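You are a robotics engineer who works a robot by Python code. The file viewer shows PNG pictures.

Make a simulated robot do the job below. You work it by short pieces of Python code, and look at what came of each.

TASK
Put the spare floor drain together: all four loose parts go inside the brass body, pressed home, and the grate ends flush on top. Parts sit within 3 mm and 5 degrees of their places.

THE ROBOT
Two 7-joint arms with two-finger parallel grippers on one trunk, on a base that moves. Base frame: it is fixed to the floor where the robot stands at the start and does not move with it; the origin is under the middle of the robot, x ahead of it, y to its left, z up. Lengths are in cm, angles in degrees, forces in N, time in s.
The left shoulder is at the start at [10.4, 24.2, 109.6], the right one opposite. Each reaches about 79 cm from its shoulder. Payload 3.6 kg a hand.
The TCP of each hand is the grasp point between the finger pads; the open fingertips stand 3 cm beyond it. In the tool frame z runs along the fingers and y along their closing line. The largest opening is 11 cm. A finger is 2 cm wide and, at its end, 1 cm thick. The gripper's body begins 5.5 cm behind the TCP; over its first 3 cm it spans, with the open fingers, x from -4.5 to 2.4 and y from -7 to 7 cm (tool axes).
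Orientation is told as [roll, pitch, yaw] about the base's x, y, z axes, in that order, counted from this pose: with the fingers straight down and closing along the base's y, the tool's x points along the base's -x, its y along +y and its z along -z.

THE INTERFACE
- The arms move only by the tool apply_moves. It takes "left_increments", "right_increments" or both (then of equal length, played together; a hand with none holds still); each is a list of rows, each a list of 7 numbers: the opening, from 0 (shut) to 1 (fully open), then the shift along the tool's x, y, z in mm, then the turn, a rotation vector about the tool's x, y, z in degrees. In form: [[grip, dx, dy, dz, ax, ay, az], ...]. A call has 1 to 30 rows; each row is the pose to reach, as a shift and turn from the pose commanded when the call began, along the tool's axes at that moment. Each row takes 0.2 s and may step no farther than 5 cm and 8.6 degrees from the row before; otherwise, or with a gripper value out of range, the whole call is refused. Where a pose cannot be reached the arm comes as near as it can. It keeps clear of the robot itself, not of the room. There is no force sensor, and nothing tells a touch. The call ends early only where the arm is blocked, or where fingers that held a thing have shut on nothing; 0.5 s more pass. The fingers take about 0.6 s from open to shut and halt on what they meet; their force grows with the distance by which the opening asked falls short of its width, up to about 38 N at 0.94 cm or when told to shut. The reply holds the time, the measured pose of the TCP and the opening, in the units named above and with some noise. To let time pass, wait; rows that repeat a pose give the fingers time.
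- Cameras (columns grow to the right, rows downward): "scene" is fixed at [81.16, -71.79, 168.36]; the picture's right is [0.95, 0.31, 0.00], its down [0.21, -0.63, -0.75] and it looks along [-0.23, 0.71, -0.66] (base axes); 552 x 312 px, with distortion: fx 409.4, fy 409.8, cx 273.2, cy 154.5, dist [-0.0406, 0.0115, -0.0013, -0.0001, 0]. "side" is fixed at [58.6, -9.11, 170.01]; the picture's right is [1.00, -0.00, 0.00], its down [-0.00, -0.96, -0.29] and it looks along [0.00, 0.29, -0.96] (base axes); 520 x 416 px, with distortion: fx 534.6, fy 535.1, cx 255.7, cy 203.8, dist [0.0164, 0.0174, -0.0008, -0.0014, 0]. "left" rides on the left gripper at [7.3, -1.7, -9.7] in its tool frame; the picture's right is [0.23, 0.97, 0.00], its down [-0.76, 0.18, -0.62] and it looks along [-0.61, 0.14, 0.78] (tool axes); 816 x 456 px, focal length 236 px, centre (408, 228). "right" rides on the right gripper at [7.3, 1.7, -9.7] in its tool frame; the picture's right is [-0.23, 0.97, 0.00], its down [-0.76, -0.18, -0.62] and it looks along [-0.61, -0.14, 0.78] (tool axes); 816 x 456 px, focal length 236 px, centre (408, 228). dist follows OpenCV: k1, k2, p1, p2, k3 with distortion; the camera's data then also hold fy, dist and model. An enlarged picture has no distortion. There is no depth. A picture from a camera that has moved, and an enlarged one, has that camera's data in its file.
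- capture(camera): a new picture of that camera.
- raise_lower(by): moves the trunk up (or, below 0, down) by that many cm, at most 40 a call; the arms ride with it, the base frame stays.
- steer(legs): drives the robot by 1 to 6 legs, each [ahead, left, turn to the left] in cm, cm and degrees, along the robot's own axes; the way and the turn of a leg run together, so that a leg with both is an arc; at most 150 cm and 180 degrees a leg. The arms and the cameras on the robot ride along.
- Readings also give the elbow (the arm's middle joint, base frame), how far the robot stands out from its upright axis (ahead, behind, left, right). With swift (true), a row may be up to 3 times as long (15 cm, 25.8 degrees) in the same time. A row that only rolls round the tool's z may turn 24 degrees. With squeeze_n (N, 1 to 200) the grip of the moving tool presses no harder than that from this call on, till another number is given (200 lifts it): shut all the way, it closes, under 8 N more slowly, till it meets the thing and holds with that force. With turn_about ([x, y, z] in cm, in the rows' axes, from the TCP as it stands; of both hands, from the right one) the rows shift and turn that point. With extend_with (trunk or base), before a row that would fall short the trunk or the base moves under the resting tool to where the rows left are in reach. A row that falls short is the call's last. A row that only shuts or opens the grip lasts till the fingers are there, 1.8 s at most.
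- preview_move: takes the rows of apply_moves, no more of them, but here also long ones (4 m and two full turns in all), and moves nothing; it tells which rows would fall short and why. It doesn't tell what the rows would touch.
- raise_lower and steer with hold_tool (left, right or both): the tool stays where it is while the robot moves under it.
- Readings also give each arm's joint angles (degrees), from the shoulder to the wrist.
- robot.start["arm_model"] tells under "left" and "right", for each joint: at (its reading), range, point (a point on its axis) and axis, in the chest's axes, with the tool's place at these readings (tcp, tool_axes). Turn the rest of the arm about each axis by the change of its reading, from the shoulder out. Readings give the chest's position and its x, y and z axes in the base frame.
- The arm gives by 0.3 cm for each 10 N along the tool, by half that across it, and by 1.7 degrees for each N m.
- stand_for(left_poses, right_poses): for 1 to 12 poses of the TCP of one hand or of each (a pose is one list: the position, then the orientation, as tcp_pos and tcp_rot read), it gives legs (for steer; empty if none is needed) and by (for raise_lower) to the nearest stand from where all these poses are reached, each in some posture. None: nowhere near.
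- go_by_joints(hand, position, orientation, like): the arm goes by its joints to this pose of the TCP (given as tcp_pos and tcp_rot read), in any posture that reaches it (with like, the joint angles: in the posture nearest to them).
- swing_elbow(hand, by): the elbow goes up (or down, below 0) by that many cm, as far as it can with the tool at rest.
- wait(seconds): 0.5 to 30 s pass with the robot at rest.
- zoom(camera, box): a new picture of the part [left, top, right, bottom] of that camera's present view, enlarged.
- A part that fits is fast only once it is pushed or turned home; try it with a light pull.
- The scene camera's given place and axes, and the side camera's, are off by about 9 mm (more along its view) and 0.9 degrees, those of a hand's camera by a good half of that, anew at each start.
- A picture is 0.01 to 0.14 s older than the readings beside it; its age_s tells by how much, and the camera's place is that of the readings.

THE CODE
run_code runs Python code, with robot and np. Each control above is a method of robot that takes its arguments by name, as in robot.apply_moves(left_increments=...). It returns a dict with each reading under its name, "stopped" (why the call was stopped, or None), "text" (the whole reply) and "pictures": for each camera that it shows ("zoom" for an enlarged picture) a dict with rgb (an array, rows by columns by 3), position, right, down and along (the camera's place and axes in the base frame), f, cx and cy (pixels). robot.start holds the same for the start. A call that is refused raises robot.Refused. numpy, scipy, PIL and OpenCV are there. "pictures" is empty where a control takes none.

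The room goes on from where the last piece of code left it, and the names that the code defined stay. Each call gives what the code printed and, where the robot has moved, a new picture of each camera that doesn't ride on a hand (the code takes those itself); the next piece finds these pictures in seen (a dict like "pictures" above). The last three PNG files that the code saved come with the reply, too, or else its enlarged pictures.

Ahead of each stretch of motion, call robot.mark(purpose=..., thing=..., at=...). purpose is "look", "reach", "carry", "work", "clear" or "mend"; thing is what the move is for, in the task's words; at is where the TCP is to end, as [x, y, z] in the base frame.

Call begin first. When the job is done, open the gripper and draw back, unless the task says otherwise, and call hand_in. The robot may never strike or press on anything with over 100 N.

Request:
begin()

```text
The code runs in /workdir/runs/start0.
clock: 0.0
left_tcp_pos: [44.0, 28.74, 110.36]
left_tcp_rot: [0.1, 0.0, 0.2]
left_grip_width: 11.03
left_joint angles: [148.6, 57.8, -107.9, 110.2, 163.9, -126.7, 96.6]
left_elbow: [24.5, 49.41, 122.3]
right_tcp_pos: [40.34, -8.27, 109.63]
right_tcp_rot: [0.1, 0.1, -0.1]
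right_grip_width: 11.01
right_joint angles: [136.7, 28.4, -90.5, 111.0, -95.3, 114.8, -134.5]
right_elbow: [34.54, -36.2, 125.34]
trunk travel left (down, up): [-21.4, 55.0]
robot x, y, heading: [0.01, 0.35, 0.0]
stands out: [49.3, 27.1, 56.3, 42.1]
chest position: [8.62, -0.02, 109.96]
chest axes: [[0.9717, 0.0, -0.2363], [0.0, 1.0, -0.0001], [0.2363, 0.0001, 0.9717]]
at 0 s; pictures: scene, side
```

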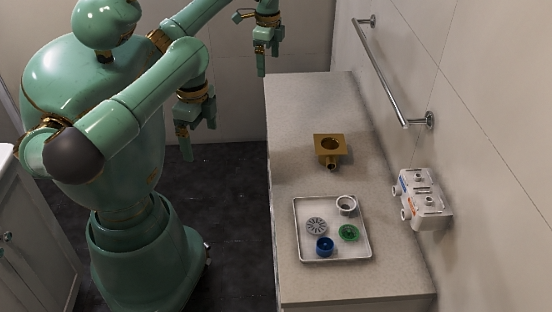

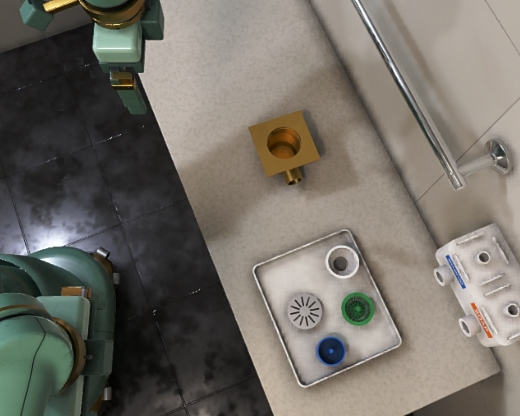

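```python
from PIL import Image
import cv2
print(robot.start.keys())
print(robot.start['text'])
def save(p,name): Image.fromarray(p['rgb']).save(name)
z1=robot.zoom(camera='side',box=[270,230,390,380]);p=z1['pictures']['zoom'];save(p,'a.png');print({k:v for k,v in p.items() if k!='rgb'},p['rgb'].shape)
z2=robot.zoom(camera='side',box=[240,100,330,190]);p=z2['pictures']['zoom'];save(p,'b.png')
z3=robot.zoom(camera='scene',box=[290,190,380,265]);p=z3['pictures']['zoom'];save(p,'c.png')
print(robot.start['arm_model'])
```

```text
dict_keys(['stopped', 'text', 'clock', 'left_tcp_pos', 'left_tcp_rot', 'left_grip_width', 'left_joint angles', 'left_elbow', 'right_tcp_pos', 'right_tcp_rot', 'right_grip_width', 'right_joint angles', 'right_elbow', 'trunk travel left (down, up)', 'robot x, y, heading', 'stands out', 'chest position', 'chest axes', 'pictures', 'arm_model'])
clock: 0.0
left_tcp_pos: [44.0, 28.74, 110.36]
left_tcp_rot: [0.1, 0.0, 0.2]
left_grip_width: 11.03
left_joint angles: [148.6, 57.8, -107.9, 110.2, 163.9, -126.7, 96.6]
left_elbow: [24.5, 49.41, 122.3]
right_tcp_pos: [40.34, -8.27, 109.63]
right_tcp_rot: [0.1, 0.1, -0.1]
right_grip_width: 11.01
right_joint angles: [136.7, 28.4, -90.5, 111.0, -95.3, 114.8, -134.5]
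right_elbow: [34.54, -36.2, 125.34]
trunk travel left (down, up): [-21.4, 55.0]
robot x, y, heading: [0.01, 0.35, 0.0]
stands out: [49.3, 27.1, 56.3, 42.1]
chest position: [8.62, -0.02, 109.96]
chest axes: [[0.9717, 0.0, -0.2363], [0.0, 1.0, -0.0001], [0.2363, 0.0001, 0.9717]]
{'position': array([ 58.6 ,  -9.11, 170.01]), 'right': array([ 1.    , -0.0017,  0.    ]), 'down': array([-0.0016, -0.9567, -0.2911]), 'along': array([ 5.000e-04,  2.911e-01, -9.567e-01]), 'f': 1490.3, 'cx': 52.9, 'cy': -73.0, 'age_s': 0.077} (417, 520, 3)
{'left': {'at': [148.6, 57.76, -107.92, 110.21, 163.86, -126.7, 96.65], 'range': [[-66.0, 170.0], [-23.0, 147.0], [-147.0, 147.0], [2.0, 144.0], [-164.0, 164.0], [-164.0, 164.0], [-172.0, 172.0]], 'point': [[1.93, 17.36, 0.02], [1.93, 24.16, 0.02], [4.53, 32.08, 4.28], [12.58, 49.07, 15.77], [19.04, 43.79, 20.65], [29.69, 28.74, 27.25], [30.99, 28.73, 21.91]], 'axis': [[0.0, -1.0, -0.0001], [-0.8538, -0.0001, 0.5205], [-0.2777, -0.8458, -0.4556], [0.6769, 0.1642, -0.7175], [-0.5438, 0.7685, -0.3371], [-0.9544, 0.099, 0.2815], [-0.2375, 0.0005, 0.9714]], 'slides': [False, False, False, False, False, False, False], 'tcp': [34.2, 28.73, 8.8], 'tool_axes': [[-0.9714, -0.0018, -0.2375], [-0.0016, 1.0, -0.0009], [0.2375, -0.0005, -0.9714]]}, 'right': {'at': [136.74, 28.42, -90.5, 110.96, -95.31, 114.78, -134.55], 'range': [[-66.0, 170.0], [-23.0, 147.0], [-147.0, 147.0], [2.0, 144.0], [-164.0, 164.0], [-164.0, 164.0], [-172.0, 172.0]], 'point': [[1.93, -17.38, 0.01], [1.93, -24.18, 0.01], [7.57, -28.64, 6.01], [21.69, -36.47, 21.0], [24.55, -27.71, 23.92], [26.41, -8.29, 25.67], [27.71, -8.29, 20.32]], 'axis': [[0.0, -1.0, -0.0001], [0.7287, 0.0001, -0.6849], [0.6023, -0.476, 0.6408], [-0.7258, 0.0076, 0.6879], [0.0949, 0.9915, 0.0892], [-0.4819, 0.6074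, -0.6316], [0.2359, 0.0002, -0.9718]], 'slides': [False, False, False, False, False, False, False], 'tcp': [30.89, -8.29, 7.2], 'tool_axes': [[-0.9718, -0.0002, -0.2359], [-0.0003, 1.0, 0.0001], [0.2359, 0.0002, -0.9718]]}}
at 0 s; pictures: a.png, b.png, c.png
```

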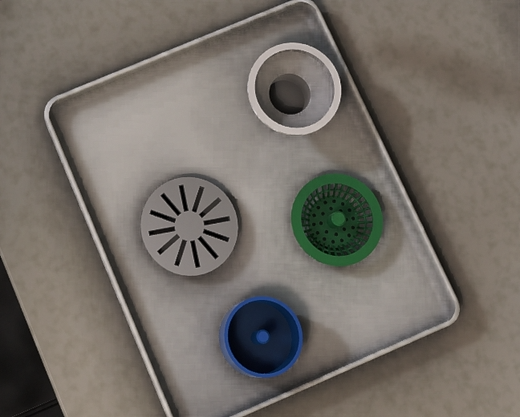

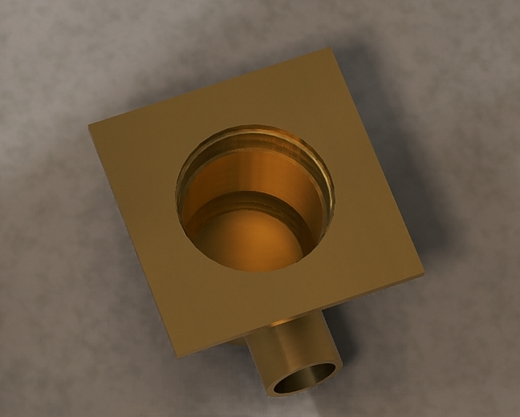

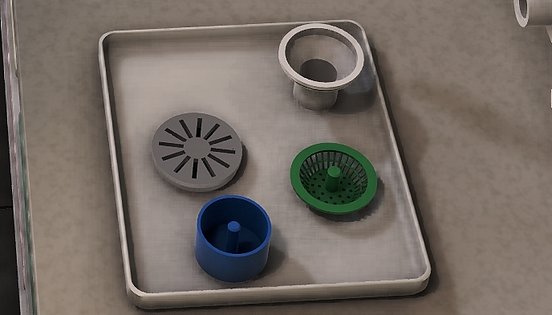

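```python
Z={}
def zm(cam,c,w,name):
    W,H={'side':(520,416),'scene':(552,312),'left':(816,456),'right':(816,456)}[cam]
    h=w*H/W
    box=[c[0]-w/2,c[1]-h/2,c[0]+w/2,c[1]+h/2]
    p=robot.zoom(camera=cam,box=[int(round(b)) for b in box])['pictures']['zoom']
    Z[name]=p
    return p
def mosaic(names,fn,cols=2,s=1):
    ims=[cv2.resize(Z[n]['rgb'],None,fx=s,fy=s,interpolation=cv2.INTER_CUBIC) for n in names]
    h=max(i.shape[0] for i in ims);w=max(i.shape[1] for i in ims)
    rows=(len(ims)+cols-1)//cols
    M=np.zeros((rows*h,cols*w,3),np.uint8)
    for k,i in enumerate(ims):
        M[(k//cols)*h:(k//cols)*h+i.shape[0],(k%cols)*w:(k%cols)*w+i.shape[1]]=i
    Image.fromarray(M).save(fn)
for n,c in dict(blue=(325,247),white=(346,206),green=(349,233),grate=(316,226)).items():
    zm('scene',c,56,'sc_'+n)
mosaic(['sc_blue','sc_white','sc_green','sc_grate'],'a.png',s=1.4)
for n,c in dict(blue=(331,351),white=(342,262),green=(358,309),grate=(305,311)).items():
    zm('side',c,56,'sd_'+n)
mosaic(['sd_blue','sd_white','sd_green','sd_grate'],'b.png',s=1.2)
zm('scene',(330,151),80,'sc_body');zm('side',(285,148),100,'sd_body')
mosaic(['sc_body','sd_body'],'c.png',s=1.5)
for n in Z: print(n,Z[n]['rgb'].shape,Z[n]['f'],Z[n]['cx'],Z[n]['cy'])
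```

```text
sc_blue (315, 552, 3) 3968.3 -228.3 -742.6
sc_white (315, 552, 3) 3999.2 -437.3 -347.3
sc_green (315, 552, 3) 3968.3 -462.2 -606.4
sc_grate (315, 552, 3) 3988.8 -142.5 -541.1
sd_blue (417, 520, 3) 4965.0 -439.4 -1156.1
sd_white (417, 520, 3) 4965.0 -541.4 -331.3
sd_green (417, 520, 3) 4965.0 -689.9 -767.5
sd_grate (417, 520, 3) 4965.0 -198.1 -785.8
sc_body (315, 552, 3) 2794.3 -112.8 180.8
sd_body (417, 520, 3) 2781.8 107.4 498.2
at 0 s; pictures: a.png, b.png, c.png
```

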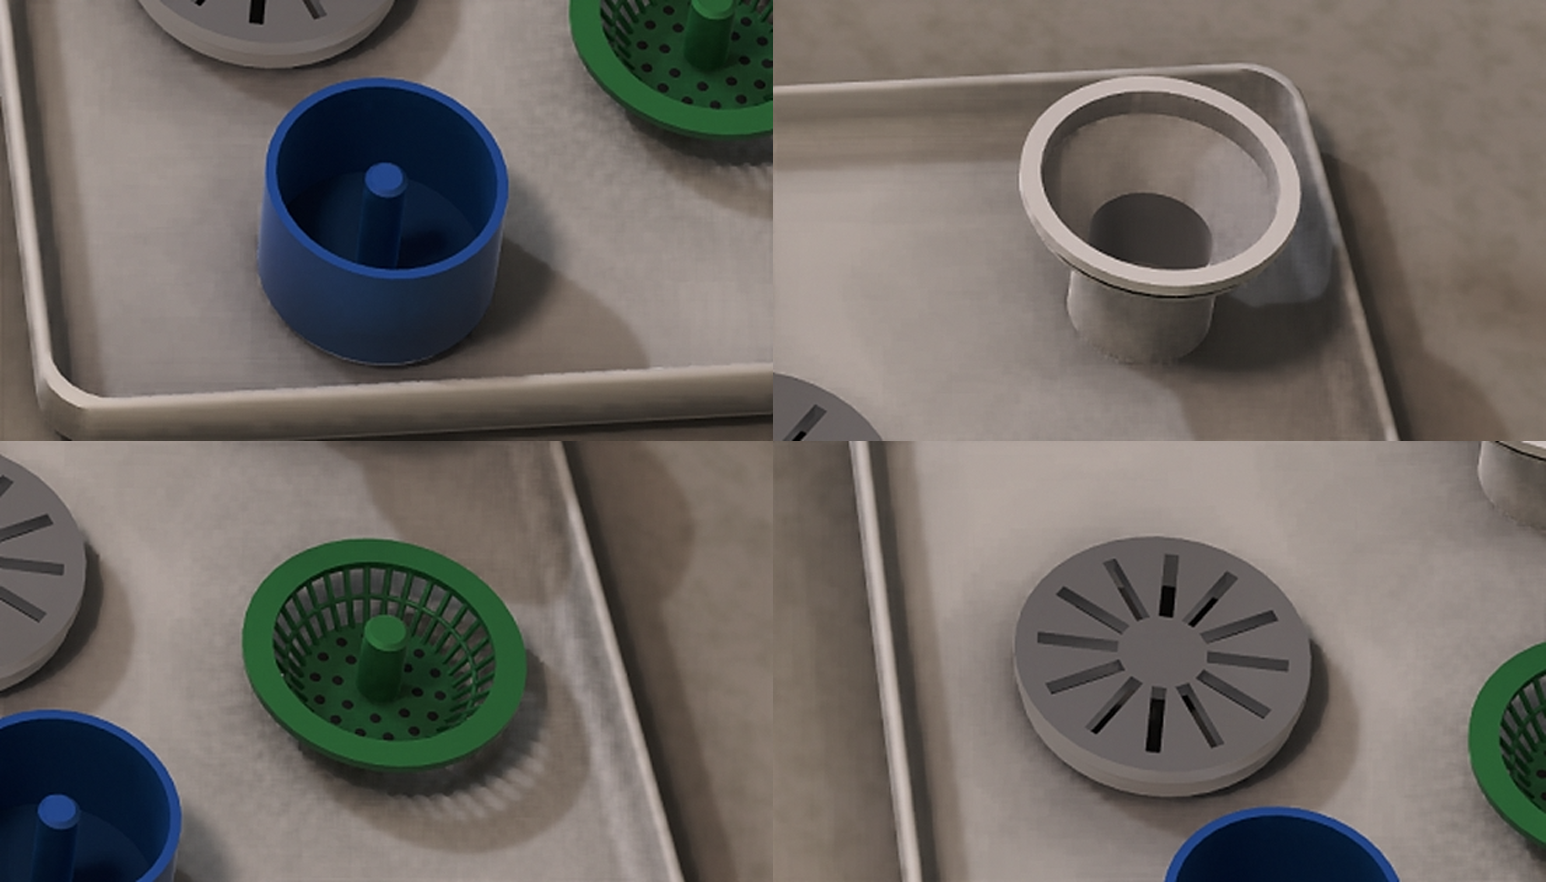

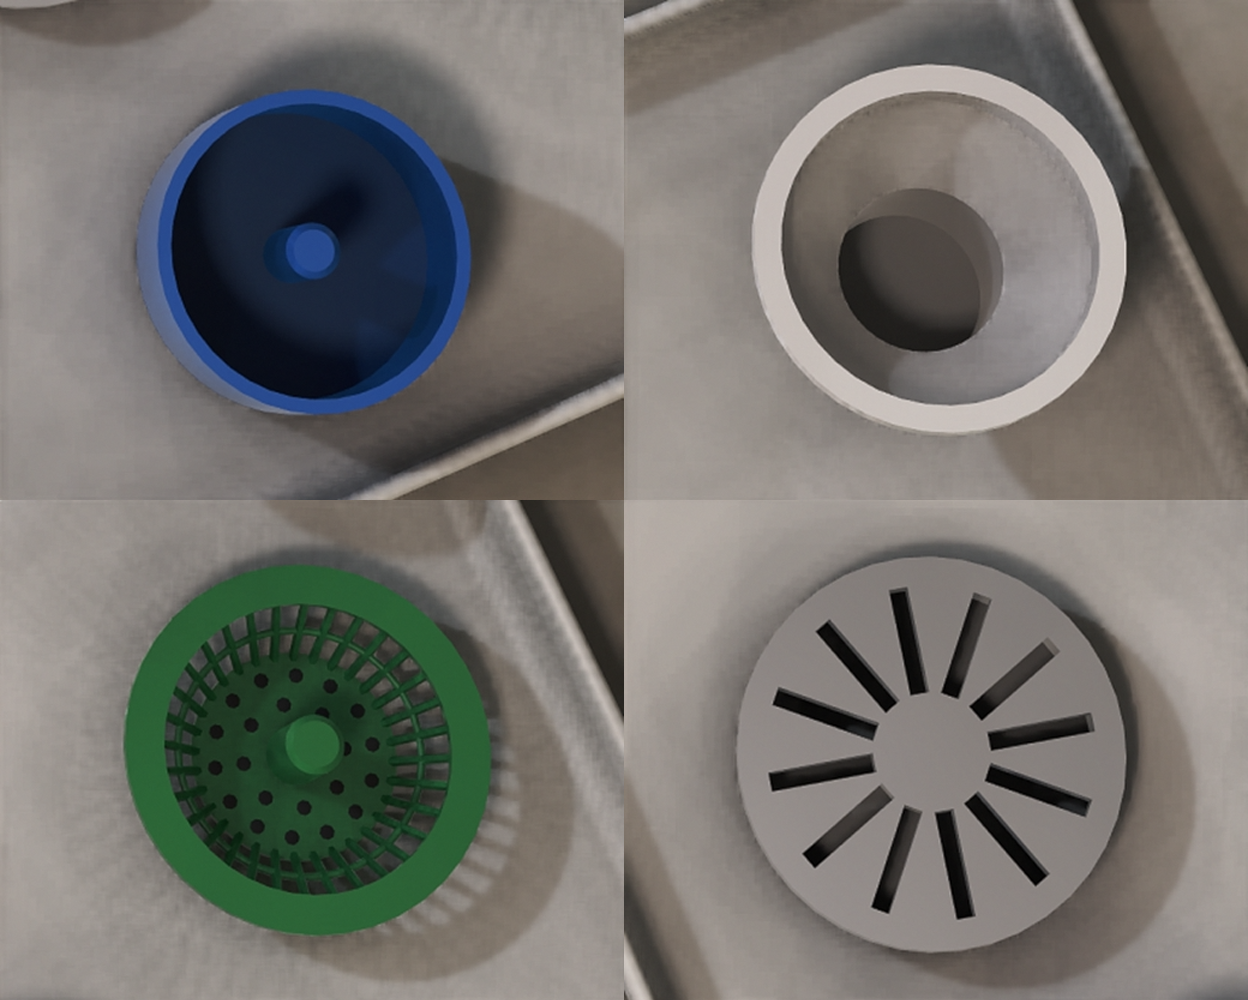

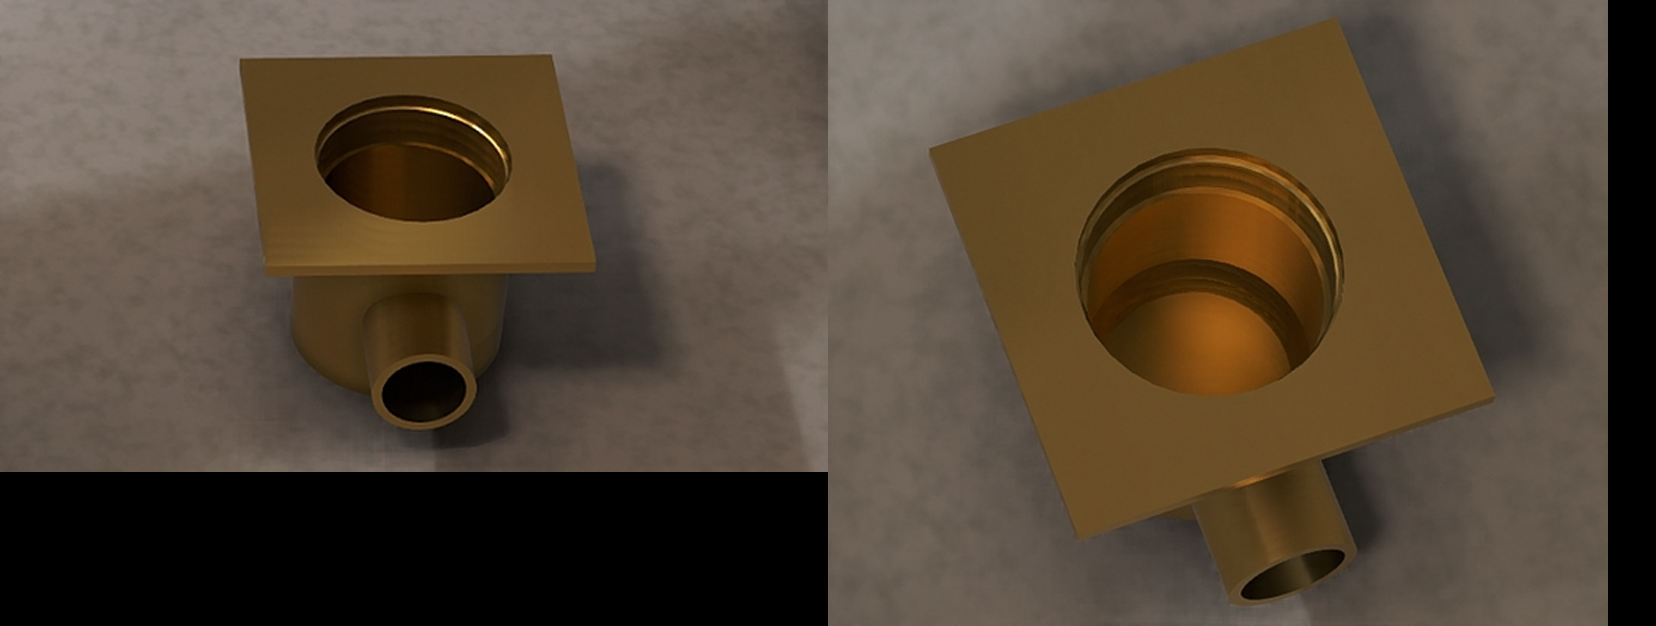

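```python
pl=robot.capture(camera='left')['pictures']['left'];pr=robot.capture(camera='right')['pictures']['right']
Z['l0']=pl;Z['r0']=pr
save(pl,'a.png');save(pr,'b.png')
for p in (pl,pr): print({k:v for k,v in p.items() if k!='rgb'})
def ray(p,u,v):
    d=np.array(p['right'])*(u-p['cx'])/p['f']+np.array(p['down'])*(v-p['cy'])/p.get('fy',p['f'])+np.array(p['along'])
    return np.array(p['position'],float),d/np.linalg.norm(d)
def tri(rs):
    A=np.zeros((3,3));b=np.zeros(3)
    for o,d in rs:
        M=np.eye(3)-np.outer(d,d);A+=M;b+=M@o
    x=np.linalg.solve(A,b)
    return x,[float(np.linalg.norm(np.cross(x-o,d))) for o,d in rs]
def proj(p,X):
    X=np.asarray(X,float)-p['position']
    z=X@p['along']
    return np.stack([X@p['right']/z*p['f']+p['cx'],X@p['down']/z*p['f']+p['cy']],-1)
def onz(p,u,v,z):
    o,d=ray(p,u,v);return o+d*(z-o[2])/d[2]
pts={'blue_rim':(('sc_blue',387/1.4,178/1.4),('sd_blue',314/1.2,252/1.2)),
'blue_post':(('sc_blue',385/1.4,179/1.4),('sd_blue',314/1.2,251/1.2)),
'white_rim':(('sc_white',(1160-773)/1.4,181/1.4),('sd_white',(940-624)/1.2,248/1.2)),
'green_rim':(('sc_green',384/1.4,(652-441)/1.4),('sd_green',308/1.2,249/1.2)),
'green_post':(('sc_green',385/1.4,(632-441)/1.4),('sd_green',313/1.2,243/1.2)),
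'grate':(('sc_grate',(1162-773)/1.4,(652-441)/1.4),('sd_grate',(932-624)/1.2,253/1.2)),
'b1':(('sc_body',240/1.5,59/1.5),('sd_body',(929-828)/1.5,149/1.5)),
'b2':(('sc_body',552/1.5,54/1.5),('sd_body',(1337-828)/1.5,17/1.5)),
'b3':(('sc_body',596/1.5,262/1.5),('sd_body',(1495-828)/1.5,396/1.5)),
'b4':(('sc_body',266/1.5,267/1.5),('sd_body',(1078-828)/1.5,536/1.5))}
P={}
for k,v in pts.items():
    x,e=tri([ray(Z[n],u,w) for n,u,w in v]);P[k]=x;print(k,x.round(2),np.round(e,2))
```

```text
{'position': array([ 36.55,  27.01, 120.08]), 'right': array([-0.2295,  0.9733, -0.0013]), 'down': array([0.7607, 0.1802, 0.6237]), 'along': array([ 0.6073,  0.1422, -0.7816]), 'f': 235.6, 'cx': 408.0, 'cy': 228.0, 'age_s': 0.071}
{'position': array([ 33.06,  -6.62, 119.58]), 'right': array([ 2.269e-01,  9.739e-01, -1.000e-04]), 'down': array([ 0.7631, -0.1777,  0.6214]), 'along': array([ 0.6052, -0.1411, -0.7834]), 'f': 235.6, 'cx': 408.0, 'cy': 228.0, 'age_s': 0.072}
blue_rim [72.39 -6.26 79.18] [1.47 1.47]
blue_post [72.38 -6.25 79.13] [1.45 1.45]
white_rim [74.9   8.38 80.41] [1.62 1.62]
green_rim [77.55  0.76 77.45] [1.57 1.57]
green_post [77.51  0.79 78.05] [1.56 1.56]
grate [68.42  0.36 77.56] [1.52 1.52]
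b1 [58.97 31.66 84.18] [1.74 1.74]
b2 [68.36 35.2  83.86] [1.83 1.83]
b3 [71.6  25.98 83.55] [1.76 1.76]
b4 [62.19 22.5  83.85] [1.67 1.67]
at 0 s; pictures: a.png, b.png
```

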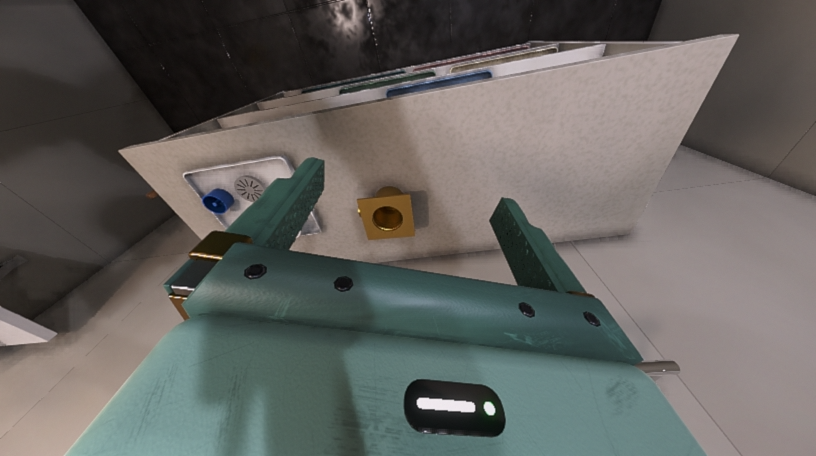

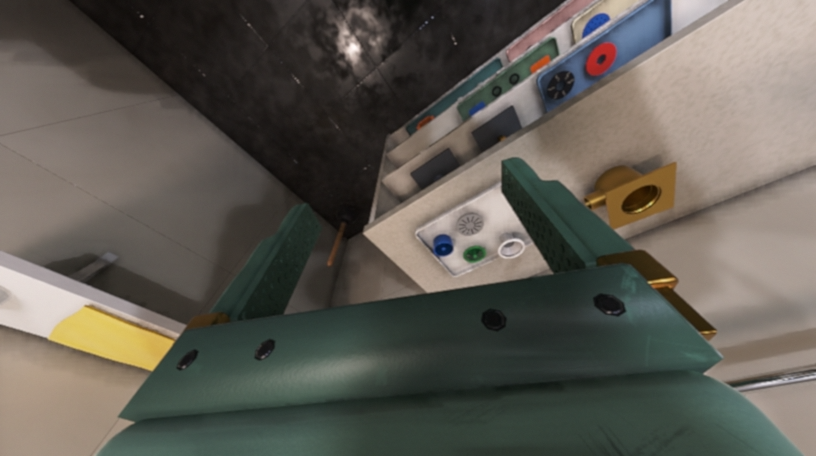

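```python
zm('left',(386,212),136,'l_body');zm('left',(232,192),136,'l_tray')
zm('right',(632,196),150,'r_body');zm('right',(475,236),150,'r_tray')
mosaic(['l_body','r_body'],'a.png',cols=1,s=1.5)
mosaic(['l_tray','r_tray'],'b.png',cols=1,s=1.5)
for n in ['l_body','r_body','l_tray','r_tray']: print(n,Z[n]['rgb'].shape,{k:v for k,v in Z[n].items() if k!='rgb'})
```

```text
l_body (456, 816, 3) {'position': array([ 36.55,  27.01, 120.08]), 'right': array([-0.2295,  0.9733, -0.0013]), 'down': array([0.7607, 0.1802, 0.6237]), 'along': array([ 0.6073,  0.1422, -0.7816]), 'f': 1413.9, 'cx': 540.0, 'cy': 324.0, 'age_s': 0.071}
r_body (456, 816, 3) {'position': array([ 33.06,  -6.62, 119.58]), 'right': array([ 2.269e-01,  9.739e-01, -1.000e-04]), 'down': array([ 0.7631, -0.1777,  0.6214]), 'along': array([ 0.6052, -0.1411, -0.7834]), 'f': 1279.2, 'cx': -808.0, 'cy': 401.7, 'age_s': 0.072}
l_tray (456, 816, 3) {'position': array([ 36.55,  27.01, 120.08]), 'right': array([-0.2295,  0.9733, -0.0013]), 'down': array([0.7607, 0.1802, 0.6237]), 'along': array([ 0.6073,  0.1422, -0.7816]), 'f': 1413.9, 'cx': 1464.0, 'cy': 444.0, 'age_s': 0.071}
r_tray (456, 816, 3) {'position': array([ 33.06,  -6.62, 119.58]), 'right': array([ 2.269e-01,  9.739e-01, -1.000e-04]), 'down': array([ 0.7631, -0.1777,  0.6214]), 'along': array([ 0.6052, -0.1411, -0.7834]), 'f': 1279.2, 'cx': 44.3, 'cy': 184.6, 'age_s': 0.072}
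at 0 s; pictures: a.png, b.png
```

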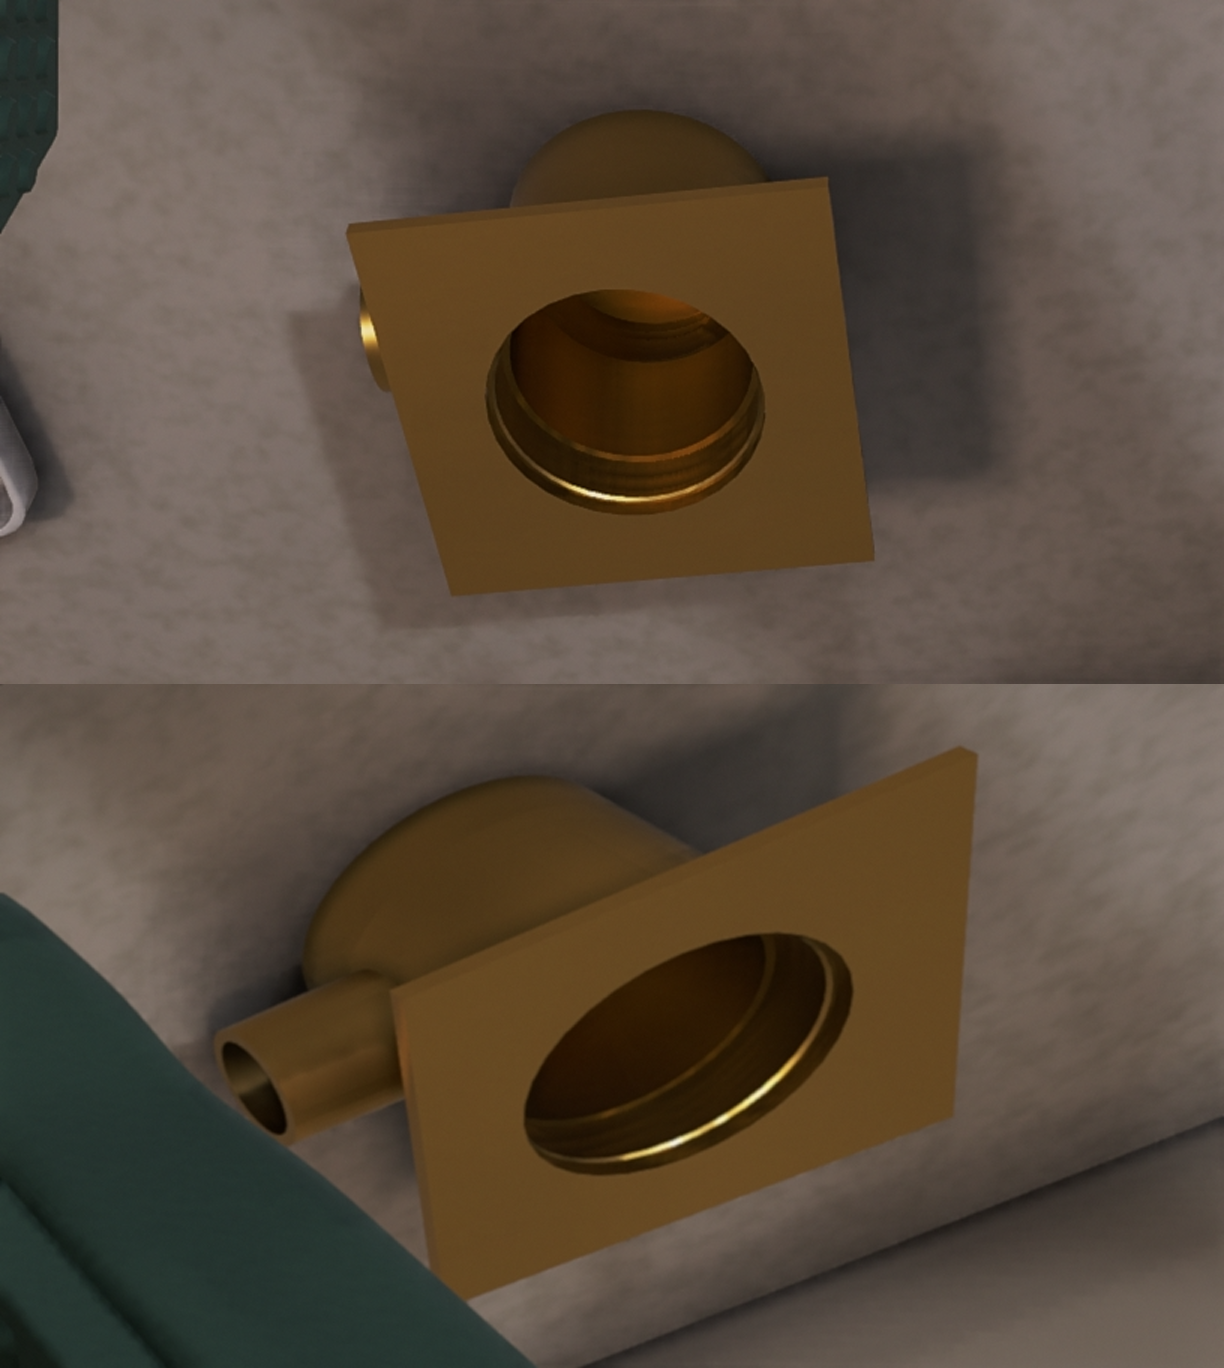

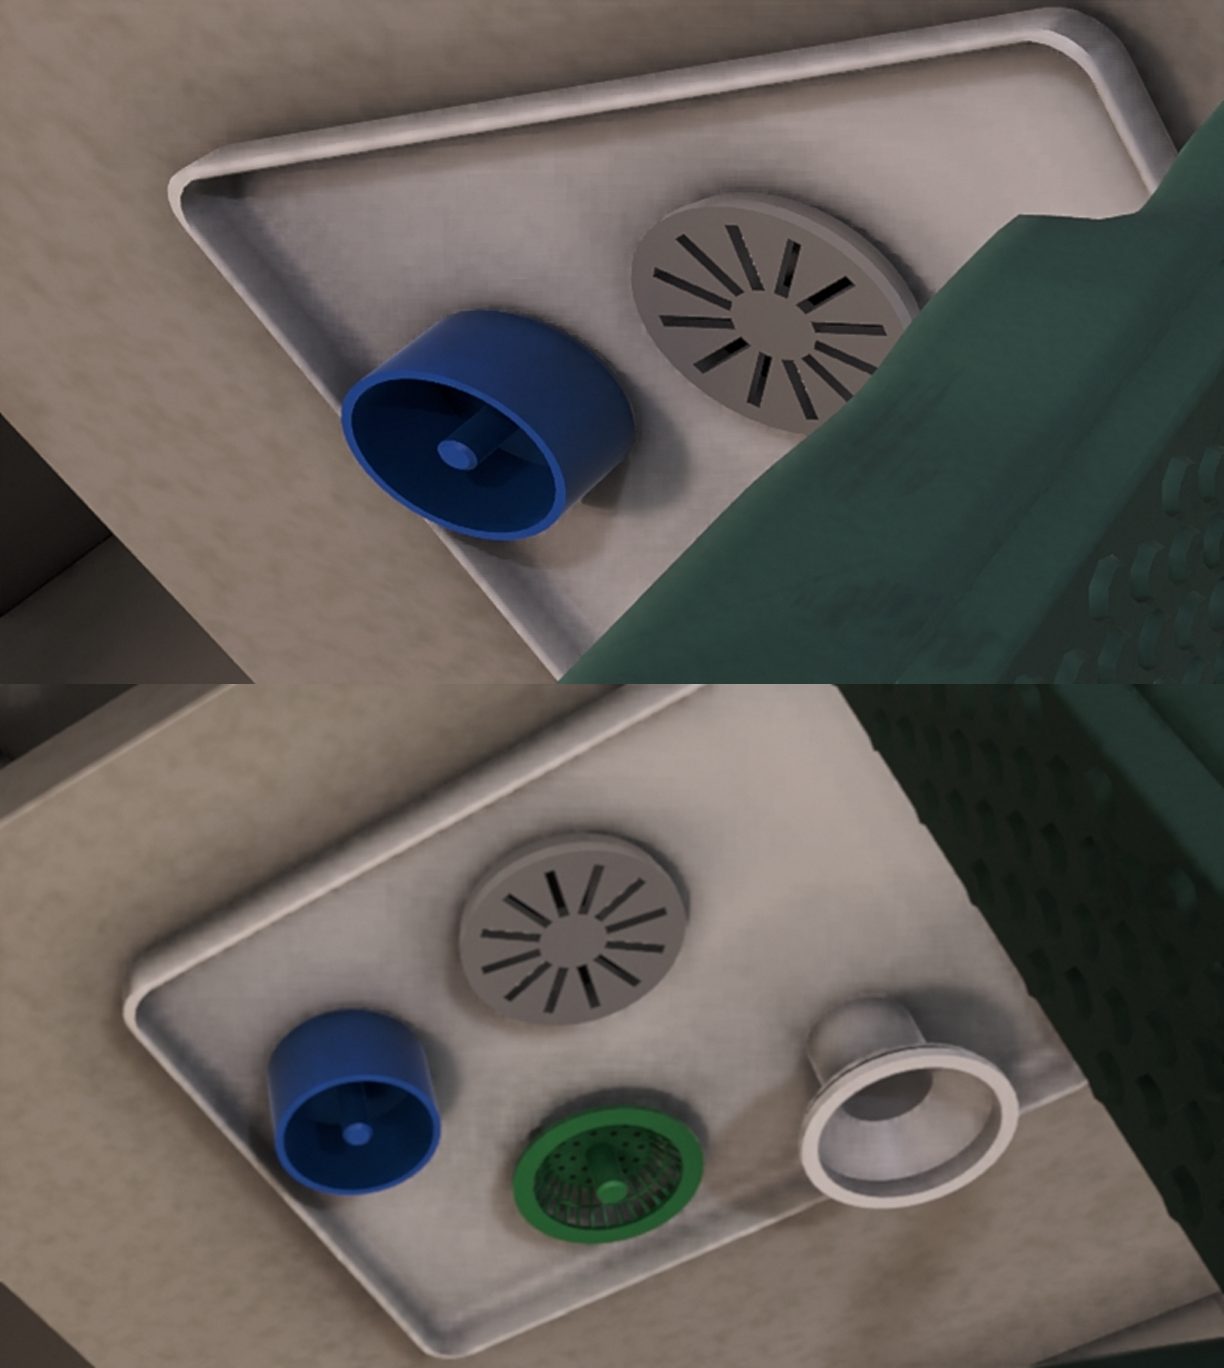

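```python
from scipy.optimize import least_squares
from scipy.spatial.transform import Rotation as Rot
obs={k:list(v) for k,v in pts.items()}
def add(k,n,u,v,s=1.5,oy=0,ox=0): obs.setdefault(k,[]).append((n,(u-ox)/s,(v-oy)/s))
add('b1','l_body',828,188);add('b2','l_body',874.5,560);add('b3','l_body',451,596);add('b4','l_body',347,235)
add('b1','r_body',977,754,oy=684);add('b2','r_body',954,1116,oy=684);add('b4','r_body',405,998,oy=684)
add('blue_post','l_tray',456,455);add('blue_post','r_tray',357,1134,oy=684)
add('grate','l_tray',773,324);add('grate','r_tray',573,941,oy=684)
add('green_post','r_tray',611,1192,oy=684)
add('white_rim','r_tray',910,1130,oy=684)
del obs['blue_rim'],obs['green_rim']
def camof(n): return {'sc':'scene','sd':'side','l':'left','r':'right'}[n.split('_')[0]]
CAMS=['scene','side','left','right']
def corr(p,d):
    R=np.stack([p['right'],p['down'],p['along']],1)
    R2=R@Rot.from_rotvec(np.radians(d[3:6])).as_matrix()
    q=dict(p);q['position']=np.array(p['position'])+R@d[:3];q['right'],q['down'],q['along']=R2.T
    return q
keys=list(obs)
def res(x):
    D={c:x[6*i:6*i+6] for i,c in enumerate(CAMS)}
    X={k:x[24+3*i:27+3*i] for i,k in enumerate(keys)}
    r=[]
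    for c in CAMS:
        s=1 if c in('scene','side') else .55
        r+=list(D[c][:3]/(np.array([.55,.55,.9])*s))+list(D[c][3:]/(.6*s))
    for k in keys:
        for n,u,v in obs[k]:
            r+=list((proj(corr(Z[n],D[camof(n)]),X[k])-[u,v])/1.0)
    zs=np.array([X[k][2] for k in('b1','b2','b3','b4')]);r+=list((zs-zs.mean())/.02)
    return np.array(r)
x0=np.concatenate([np.zeros(24)]+[P[k] for k in keys])
s=least_squares(res,x0)
cov=np.linalg.inv(s.jac.T@s.jac);sd=np.sqrt(np.diag(cov))
D={c:s.x[6*i:6*i+6] for i,c in enumerate(CAMS)}
for c in CAMS: print(c,D[c].round(2))
for i,k in enumerate(keys): P[k]=s.x[24+3*i:27+3*i];print(k,P[k].round(2),sd[24+3*i:27+3*i].round(2))
print(s.cost,np.round(s.fun[24:],1))
for a,b in(('b1','b2'),('b2','b3'),('b3','b4'),('b4','b1')): print(np.linalg.norm(P[a]-P[b]))
```

```text
scene [-0.1  -0.11  0.14 -0.33 -1.11 -0.05]
side [ 0.03 -0.28 -1.19 -0.07  0.36 -0.05]
left [-0.15  0.05 -0.64 -0.03 -0.29  0.05]
right [ 0.12 -0.18  0.94  0.38  0.25  0.27]
blue_post [71.77 -6.84 79.07] [0.36 0.27 0.44]
white_rim [74.19  7.97 80.12] [0.38 0.27 0.43]
green_post [76.85  0.23 78.04] [0.39 0.27 0.45]
grate [67.73 -0.14 77.22] [0.35 0.26 0.45]
b1 [57.91 32.   82.94] [0.32 0.32 0.43]
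b2 [67.4  35.38 82.94] [0.37 0.35 0.43]
b3 [70.76 25.87 82.95] [0.37 0.3  0.42]
b4 [61.26 22.53 82.94] [0.33 0.28 0.42]
11.860213025825518 [ 0.3 -0.1 -0.1  0.2 -0.  -0.2  0.3  0.  -0.4  0.5 -0.1 -0.7 -0.8  0.7
  0.4 -0.3 -0.1  0.7  1.  -0.6 -0.5  0.1  0.3 -0.2 -0.2  0.3 -0.1 -0.5
  0.   0.1  0.3  0.3 -0.3  0.2  0.3 -0.4 -0.   0.3 -0.6 -0.1  0.2  0.4
 -0.1  0.3  0.1  0.   0.2  0.2  0.3 -0.3 -0.  -0.6  0.1 -0.4  0.1 -0.4
 -0.5  0.2 -0.1 -0.1  0.2 -0. ]
10.078505750404027
10.08478760226297
10.072127072431794
10.045035597949756
at 0 s; pictures: none, as the robot has not moved
```

```python
from scipy.ndimage import map_coordinates, gaussian_filter
def C(n): return corr(Z[n],D[camof(n)])
def circ(c,r,a): 
    a=np.radians(a);return np.array(c)+r*np.stack([np.cos(a),np.sin(a),0*a],-1)
def edges(n,c,r,angs=np.arange(0,360,4.),w=4,thr=2.0):
    p=C(n);im=gaussian_filter(p['rgb'].astype(float),(0.8,0.8,0))
    uv=proj(p,circ(c,r,angs));t=proj(p,circ(c,r,angs+.5))-uv;t/=np.linalg.norm(t,axis=1)[:,None];nn=np.stack([t[:,1],-t[:,0]],1)
    ss=np.arange(-w,w+.01,.25);out=[]
    for q,m in zip(uv,nn):
        xy=q+ss[:,None]*m
        if xy.min()<1 or xy[:,0].max()>im.shape[1]-2 or xy[:,1].max()>im.shape[0]-2: continue
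        v=np.stack([map_coordinates(im[...,k],[xy[:,1]-.5,xy[:,0]-.5],order=3,prefilter=False) for k in range(3)],1)
        g=np.linalg.norm(np.gradient(v,axis=0),axis=1)*4
        i=g.argmax()
        if 0<i<len(ss)-1 and g[i]>thr: out.append(xy[i])
    return np.array(out).reshape(-1,2)
def cres(p,uv,c,r):
    # pixel distance of uv from the projected horizontal circle
    d=np.outer((uv[:,0]-p['cx'])/p['f'],p['right'])+np.outer((uv[:,1]-p['cy'])/p['f'],p['down'])+p['along']
    X=p['position']+d*((c[2]-p['position'][2])/d[:,2])[:,None]
    a=np.degrees(np.arctan2(X[:,1]-c[1],X[:,0]-c[0]))
    q=proj(p,circ(c,r,a));t=proj(p,circ(c,r,a+.2))-q;t/=np.linalg.norm(t,axis=1)[:,None]
    return (uv-q)[:,0]*t[:,1]-(uv-q)[:,1]*t[:,0]
def fitc(views,c,r,free='xyzr',ws=(6,3,2),angs={}):
    v=np.array([*c,r],float);idx=['xyzr'.index(k) for k in free]
    for w in ws:
        E={n:edges(n,v[:3],v[3],angs.get(n,np.arange(0,360,4.)),w) for n in views}
        def f(x):
            u=v.copy();u[idx]=x
            return np.concatenate([cres(C(n),E[n],u[:3],u[3]) for n in views if len(E[n])])
        s=least_squares(f,v[idx],loss='cauchy',f_scale=.7);v[idx]=s.x
    return v,np.median(abs(s.fun)),E
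def overlay(n,cs,s=2,ptsl=[]):
    p=C(n);im=cv2.resize(p['rgb'],None,fx=s,fy=s,interpolation=cv2.INTER_CUBIC)
    im=(255*(im/255.)**0.7).astype(np.uint8)
    for c in cs:
        for q in proj(p,circ(c[:3],c[3],np.arange(0,360,5.)))*s: cv2.circle(im,(int(q[0]),int(q[1])),1,(255,0,0),-1)
    for X in ptsl:
        q=proj(p,X)*s;cv2.drawMarker(im,(int(q[0]),int(q[1])),(255,0,255),cv2.MARKER_CROSS,12,1)
    Z['ov_'+n]={'rgb':im};return 'ov_'+n
bc=np.mean([P[k] for k in('b1','b2','b3','b4')],0);print(bc)
F={}
for k,vw,c,r in [('blue_o',['sc_blue','sd_blue','l_tray','r_tray'],P['blue_post'],2.35),('blue_i',['sc_blue','sd_blue','l_tray','r_tray'],P['blue_post'],2.13),
 ('white_o',['sc_white','sd_white','r_tray'],P['white_rim'],2.87),('white_i',['sc_white','sd_white','r_tray'],P['white_rim'],2.45),
 ('green_o',['sc_green','sd_green','r_tray'],P['green_post']-[0,0,.6],2.85),('green_i',['sc_green','sd_green','r_tray'],P['green_post']-[0,0,.6],2.22),
 ('grate',['sc_grate','sd_grate','r_tray'],P['grate'],3.03),('bore',['sc_body','sd_body','l_body','r_body'],bc,3.1)]:
    F[k],e,_=fitc(vw,c,r,ws=(4,3,2));print(k,F[k].round(3),round(e,2))
mosaic([overlay(n,[F['bore']]) for n in ['sc_body','sd_body','l_body','r_body']],'a.png')
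```

```text
[64.33452836 28.94383847 82.94493831]
blue_o [71.775 -6.839 79.139  2.334] 0.26
blue_i [71.778 -6.837 79.143  2.122] 0.48
white_o [74.193  7.947 80.23   2.88 ] 0.24
white_i [74.19   7.95  80.226  2.457] 0.25
green_o [76.888  0.215 77.455  2.839] 0.23
green_i [76.89   0.214 77.467  2.225] 0.23
grate [67.724 -0.141 77.238  3.022] 0.5
bore [64.339 28.943 82.948  3.077] 0.22
at 0 s; pictures: none, as the robot has not moved
```

View /workdir/runs/start0/a.png

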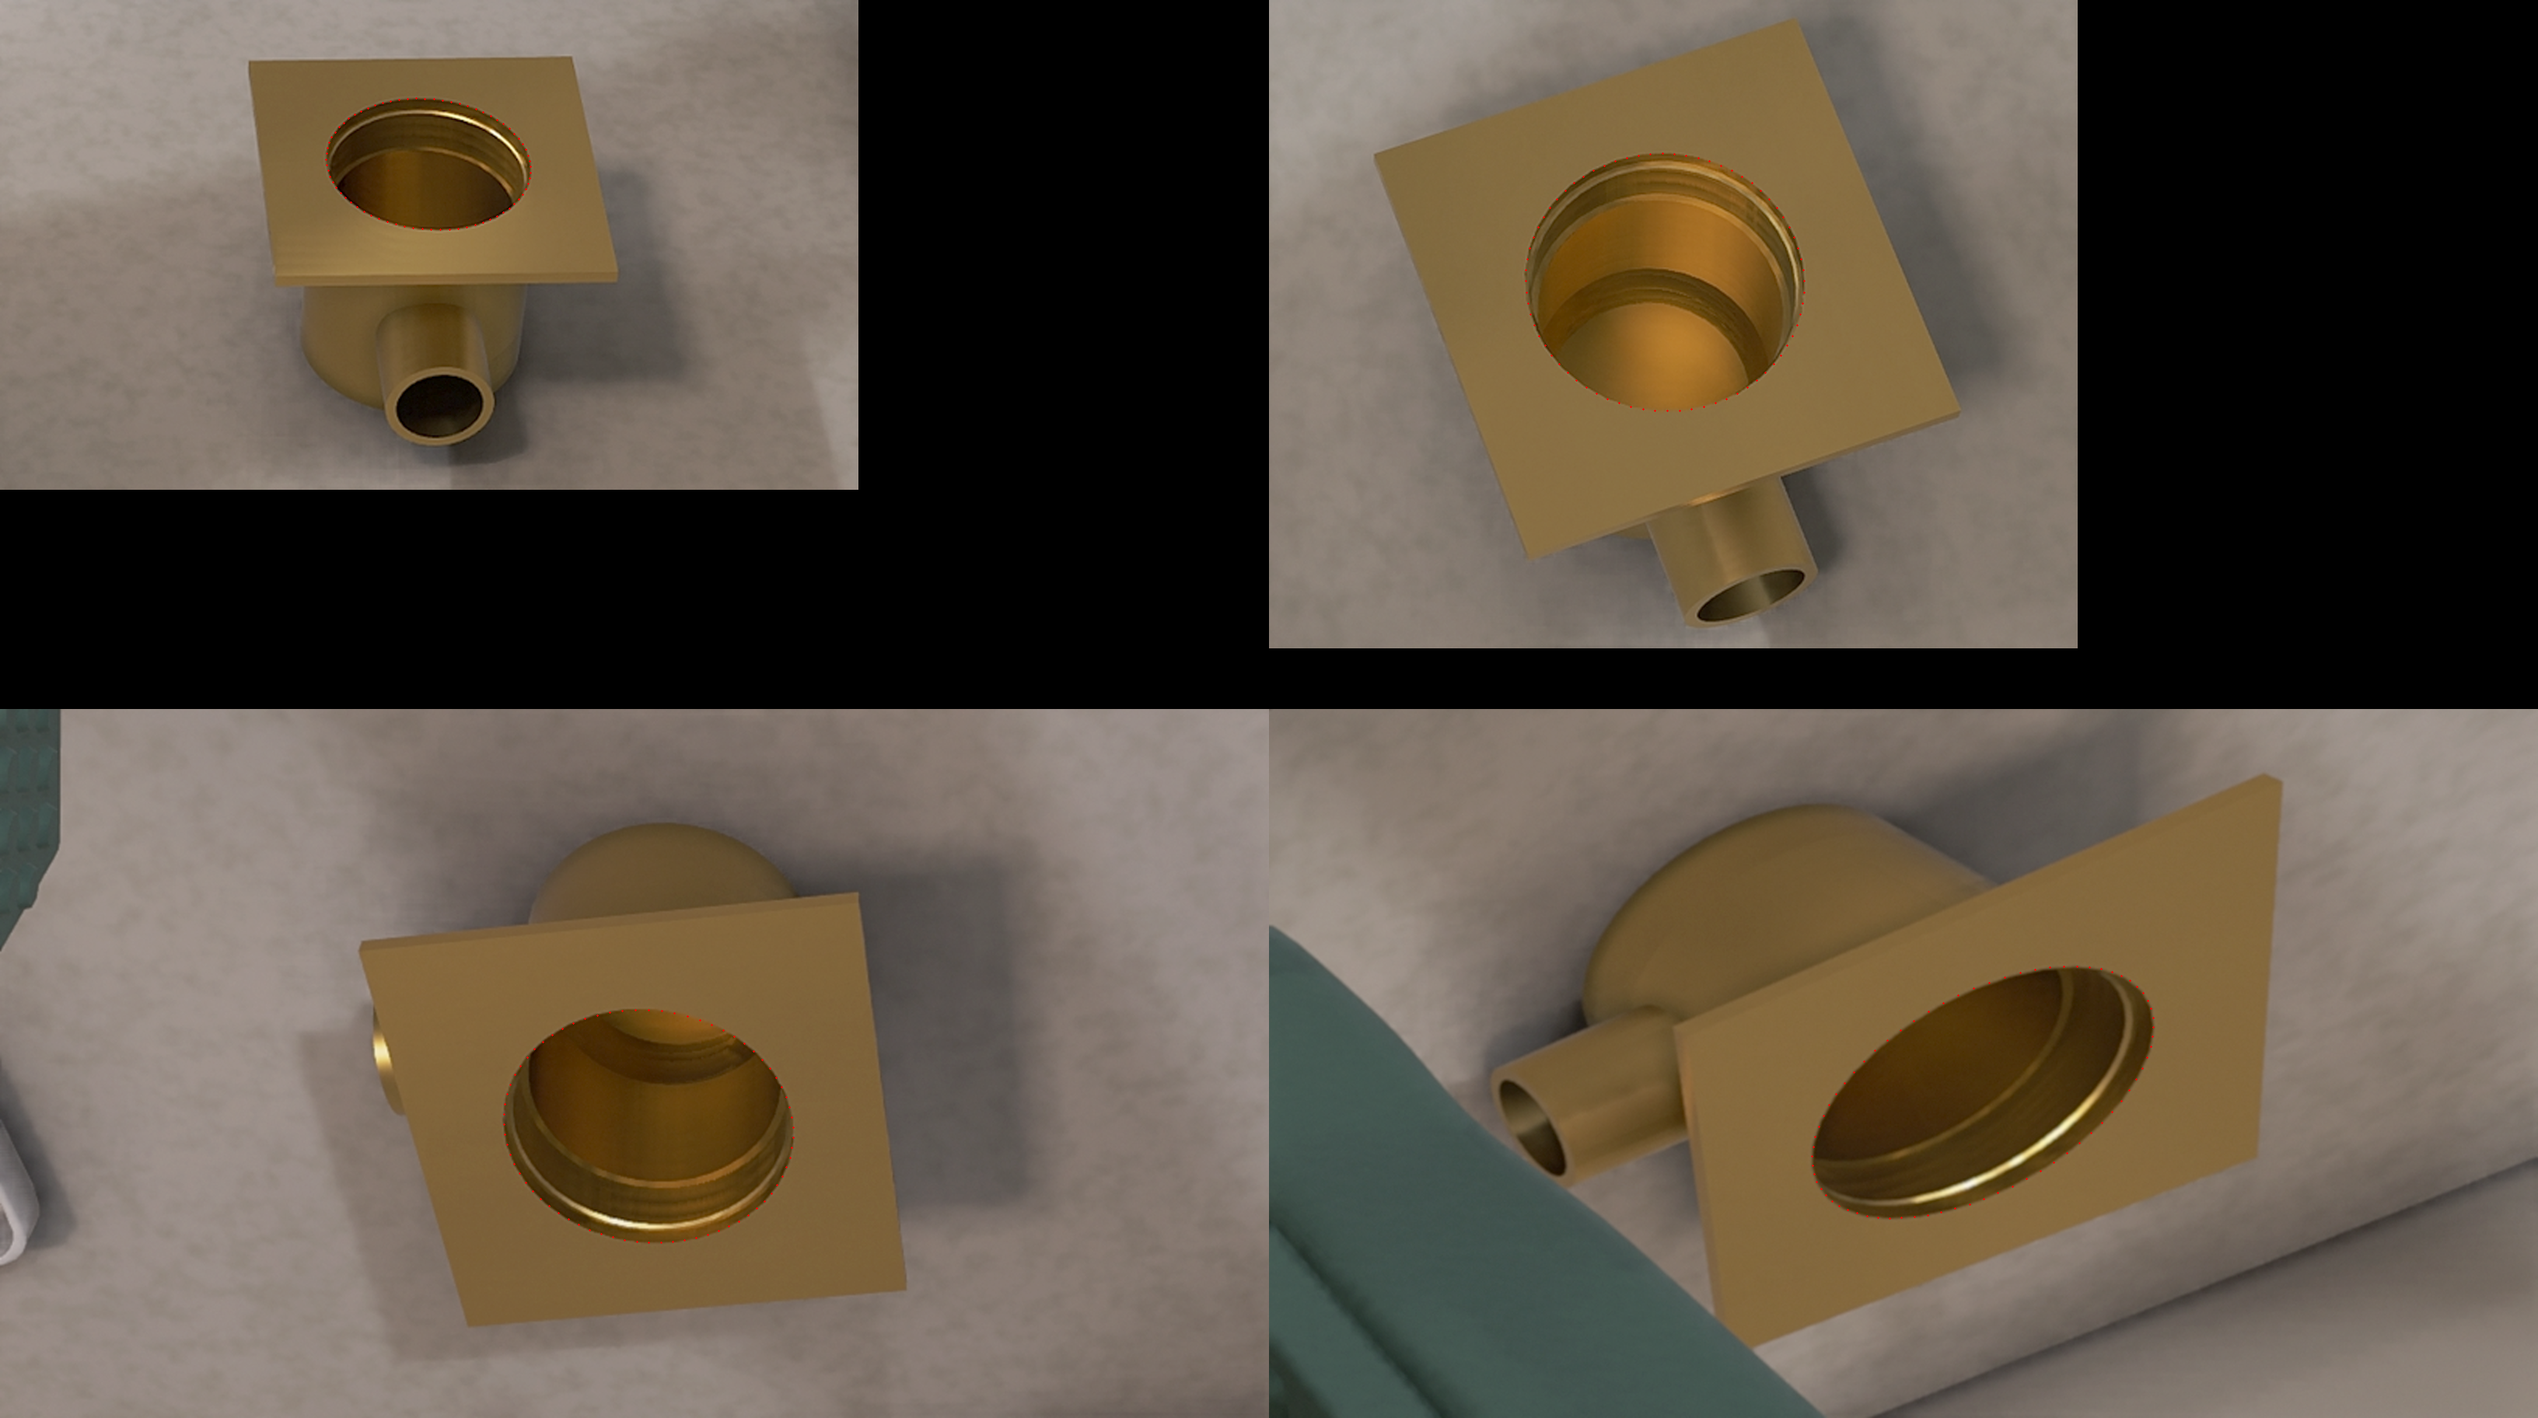

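```python
zm('side',(284,143),46,'sd_bore');zm('left',(387,218),66,'l_bore');zm('scene',(330,144),36,'sc_bore')
bc=F['bore'][:3]
def prof(n,c,r0,zs,daz=0):
    p=C(n);d=c-p['position'];az=np.degrees(np.arctan2(d[1],d[0]))+daz
    im=gaussian_filter(p['rgb'].astype(float),(0.7,0.7,0))
    V=[]
    for z in zs:
        uv=proj(p,circ([c[0],c[1],c[2]+z],r0,az+np.arange(-6,6.1,1)))
        V.append([map_coordinates(im[...,k],[uv[:,1]-.5,uv[:,0]-.5],order=1).mean() for k in range(3)])
    V=np.array(V);g=np.linalg.norm(np.gradient(V,axis=0),axis=1)
    pk=[(round(zs[i],2),round(g[i],1)) for i in range(1,len(g)-1) if g[i]>g[i-1] and g[i]>=g[i+1] and g[i]>0.9]
    return pk,round(-d[2]/(np.hypot(d[0],d[1])+r0*np.cos(np.radians(daz))),3)
for n in ['sd_bore','l_bore','sc_bore','r_body']:
    pk,t=prof(n,bc,3.077,np.arange(.3,-11,-.02));print(n,t,[(float(a),float(b)) for a,b in pk])
mosaic([overlay(n,[],s=1.1) for n in ['sd_bore','l_bore','sc_bore']],'a.png')
zm('right',(510,243),70,'r_white');zm('right',(475,252),60,'r_green');zm('right',(470,225),60,'r_grate');zm('right',(444,245),60,'r_blue')
mosaic(['r_white','r_green','r_grate','r_blue'],'b.png')
```

```text
sd_bore 2.12 [(0.02, 8.1), (-0.1, 3.7), (-0.2, 5.6), (-0.38, 14.6), (-0.58, 4.0), (-0.76, 22.8), (-0.9, 2.8), (-0.98, 2.9), (-1.4, 1.5), (-1.54, 1.6), (-1.68, 1.8), (-1.8, 2.3), (-1.94, 2.7), (-2.12, 10.8), (-2.36, 1.0), (-2.5, 10.1), (-6.36, 16.4), (-7.1, 2.4), (-7.24, 2.3), (-7.42, 4.2), (-7.54, 3.8), (-7.66, 4.8), (-7.8, 2.0), (-7.9, 1.9), (-8.2, 4.5), (-8.3, 2.0), (-8.44, 8.3)]
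l_bore 1.205 [(0.02, 14.3), (-0.08, 2.5), (-0.16, 4.2), (-0.26, 1.4), (-0.36, 17.5), (-0.48, 56.8), (-0.64, 78.1), (-0.74, 2.6), (-1.0, 2.5), (-1.16, 2.2), (-1.28, 3.4), (-1.4, 2.7), (-1.54, 3.6), (-1.66, 3.0), (-1.78, 3.4), (-1.96, 17.2), (-2.2, 27.8), (-6.06, 9.5), (-6.82, 0.9), (-6.98, 0.9), (-7.1, 1.5), (-7.2, 1.1), (-7.5, 2.1), (-7.8, 10.9), (-9.26, 4.7)]
sc_bore 0.813 [(0.1, 1.2), (-0.0, 21.5), (-0.08, 4.0), (-0.18, 2.5), (-0.46, 37.6), (-0.58, 58.6), (-0.68, 3.3), (-1.16, 1.6), (-1.38, 1.8), (-1.5, 1.0), (-1.6, 2.3), (-1.7, 1.5), (-1.94, 12.6), (-2.08, 22.1), (-2.18, 1.4), (-5.18, 1.3), (-5.3, 26.3), (-7.2, 6.9), (-7.44, 41.2)]
r_body 0.714 [(-0.0, 12.9), (-0.16, 1.0), (-0.44, 53.4), (-0.6, 55.8), (-1.62, 1.2), (-1.9, 5.9), (-2.06, 6.2), (-4.98, 12.6), (-8.16, 2.2), (-8.26, 2.1)]
at 0 s; pictures: a.png, b.png
```

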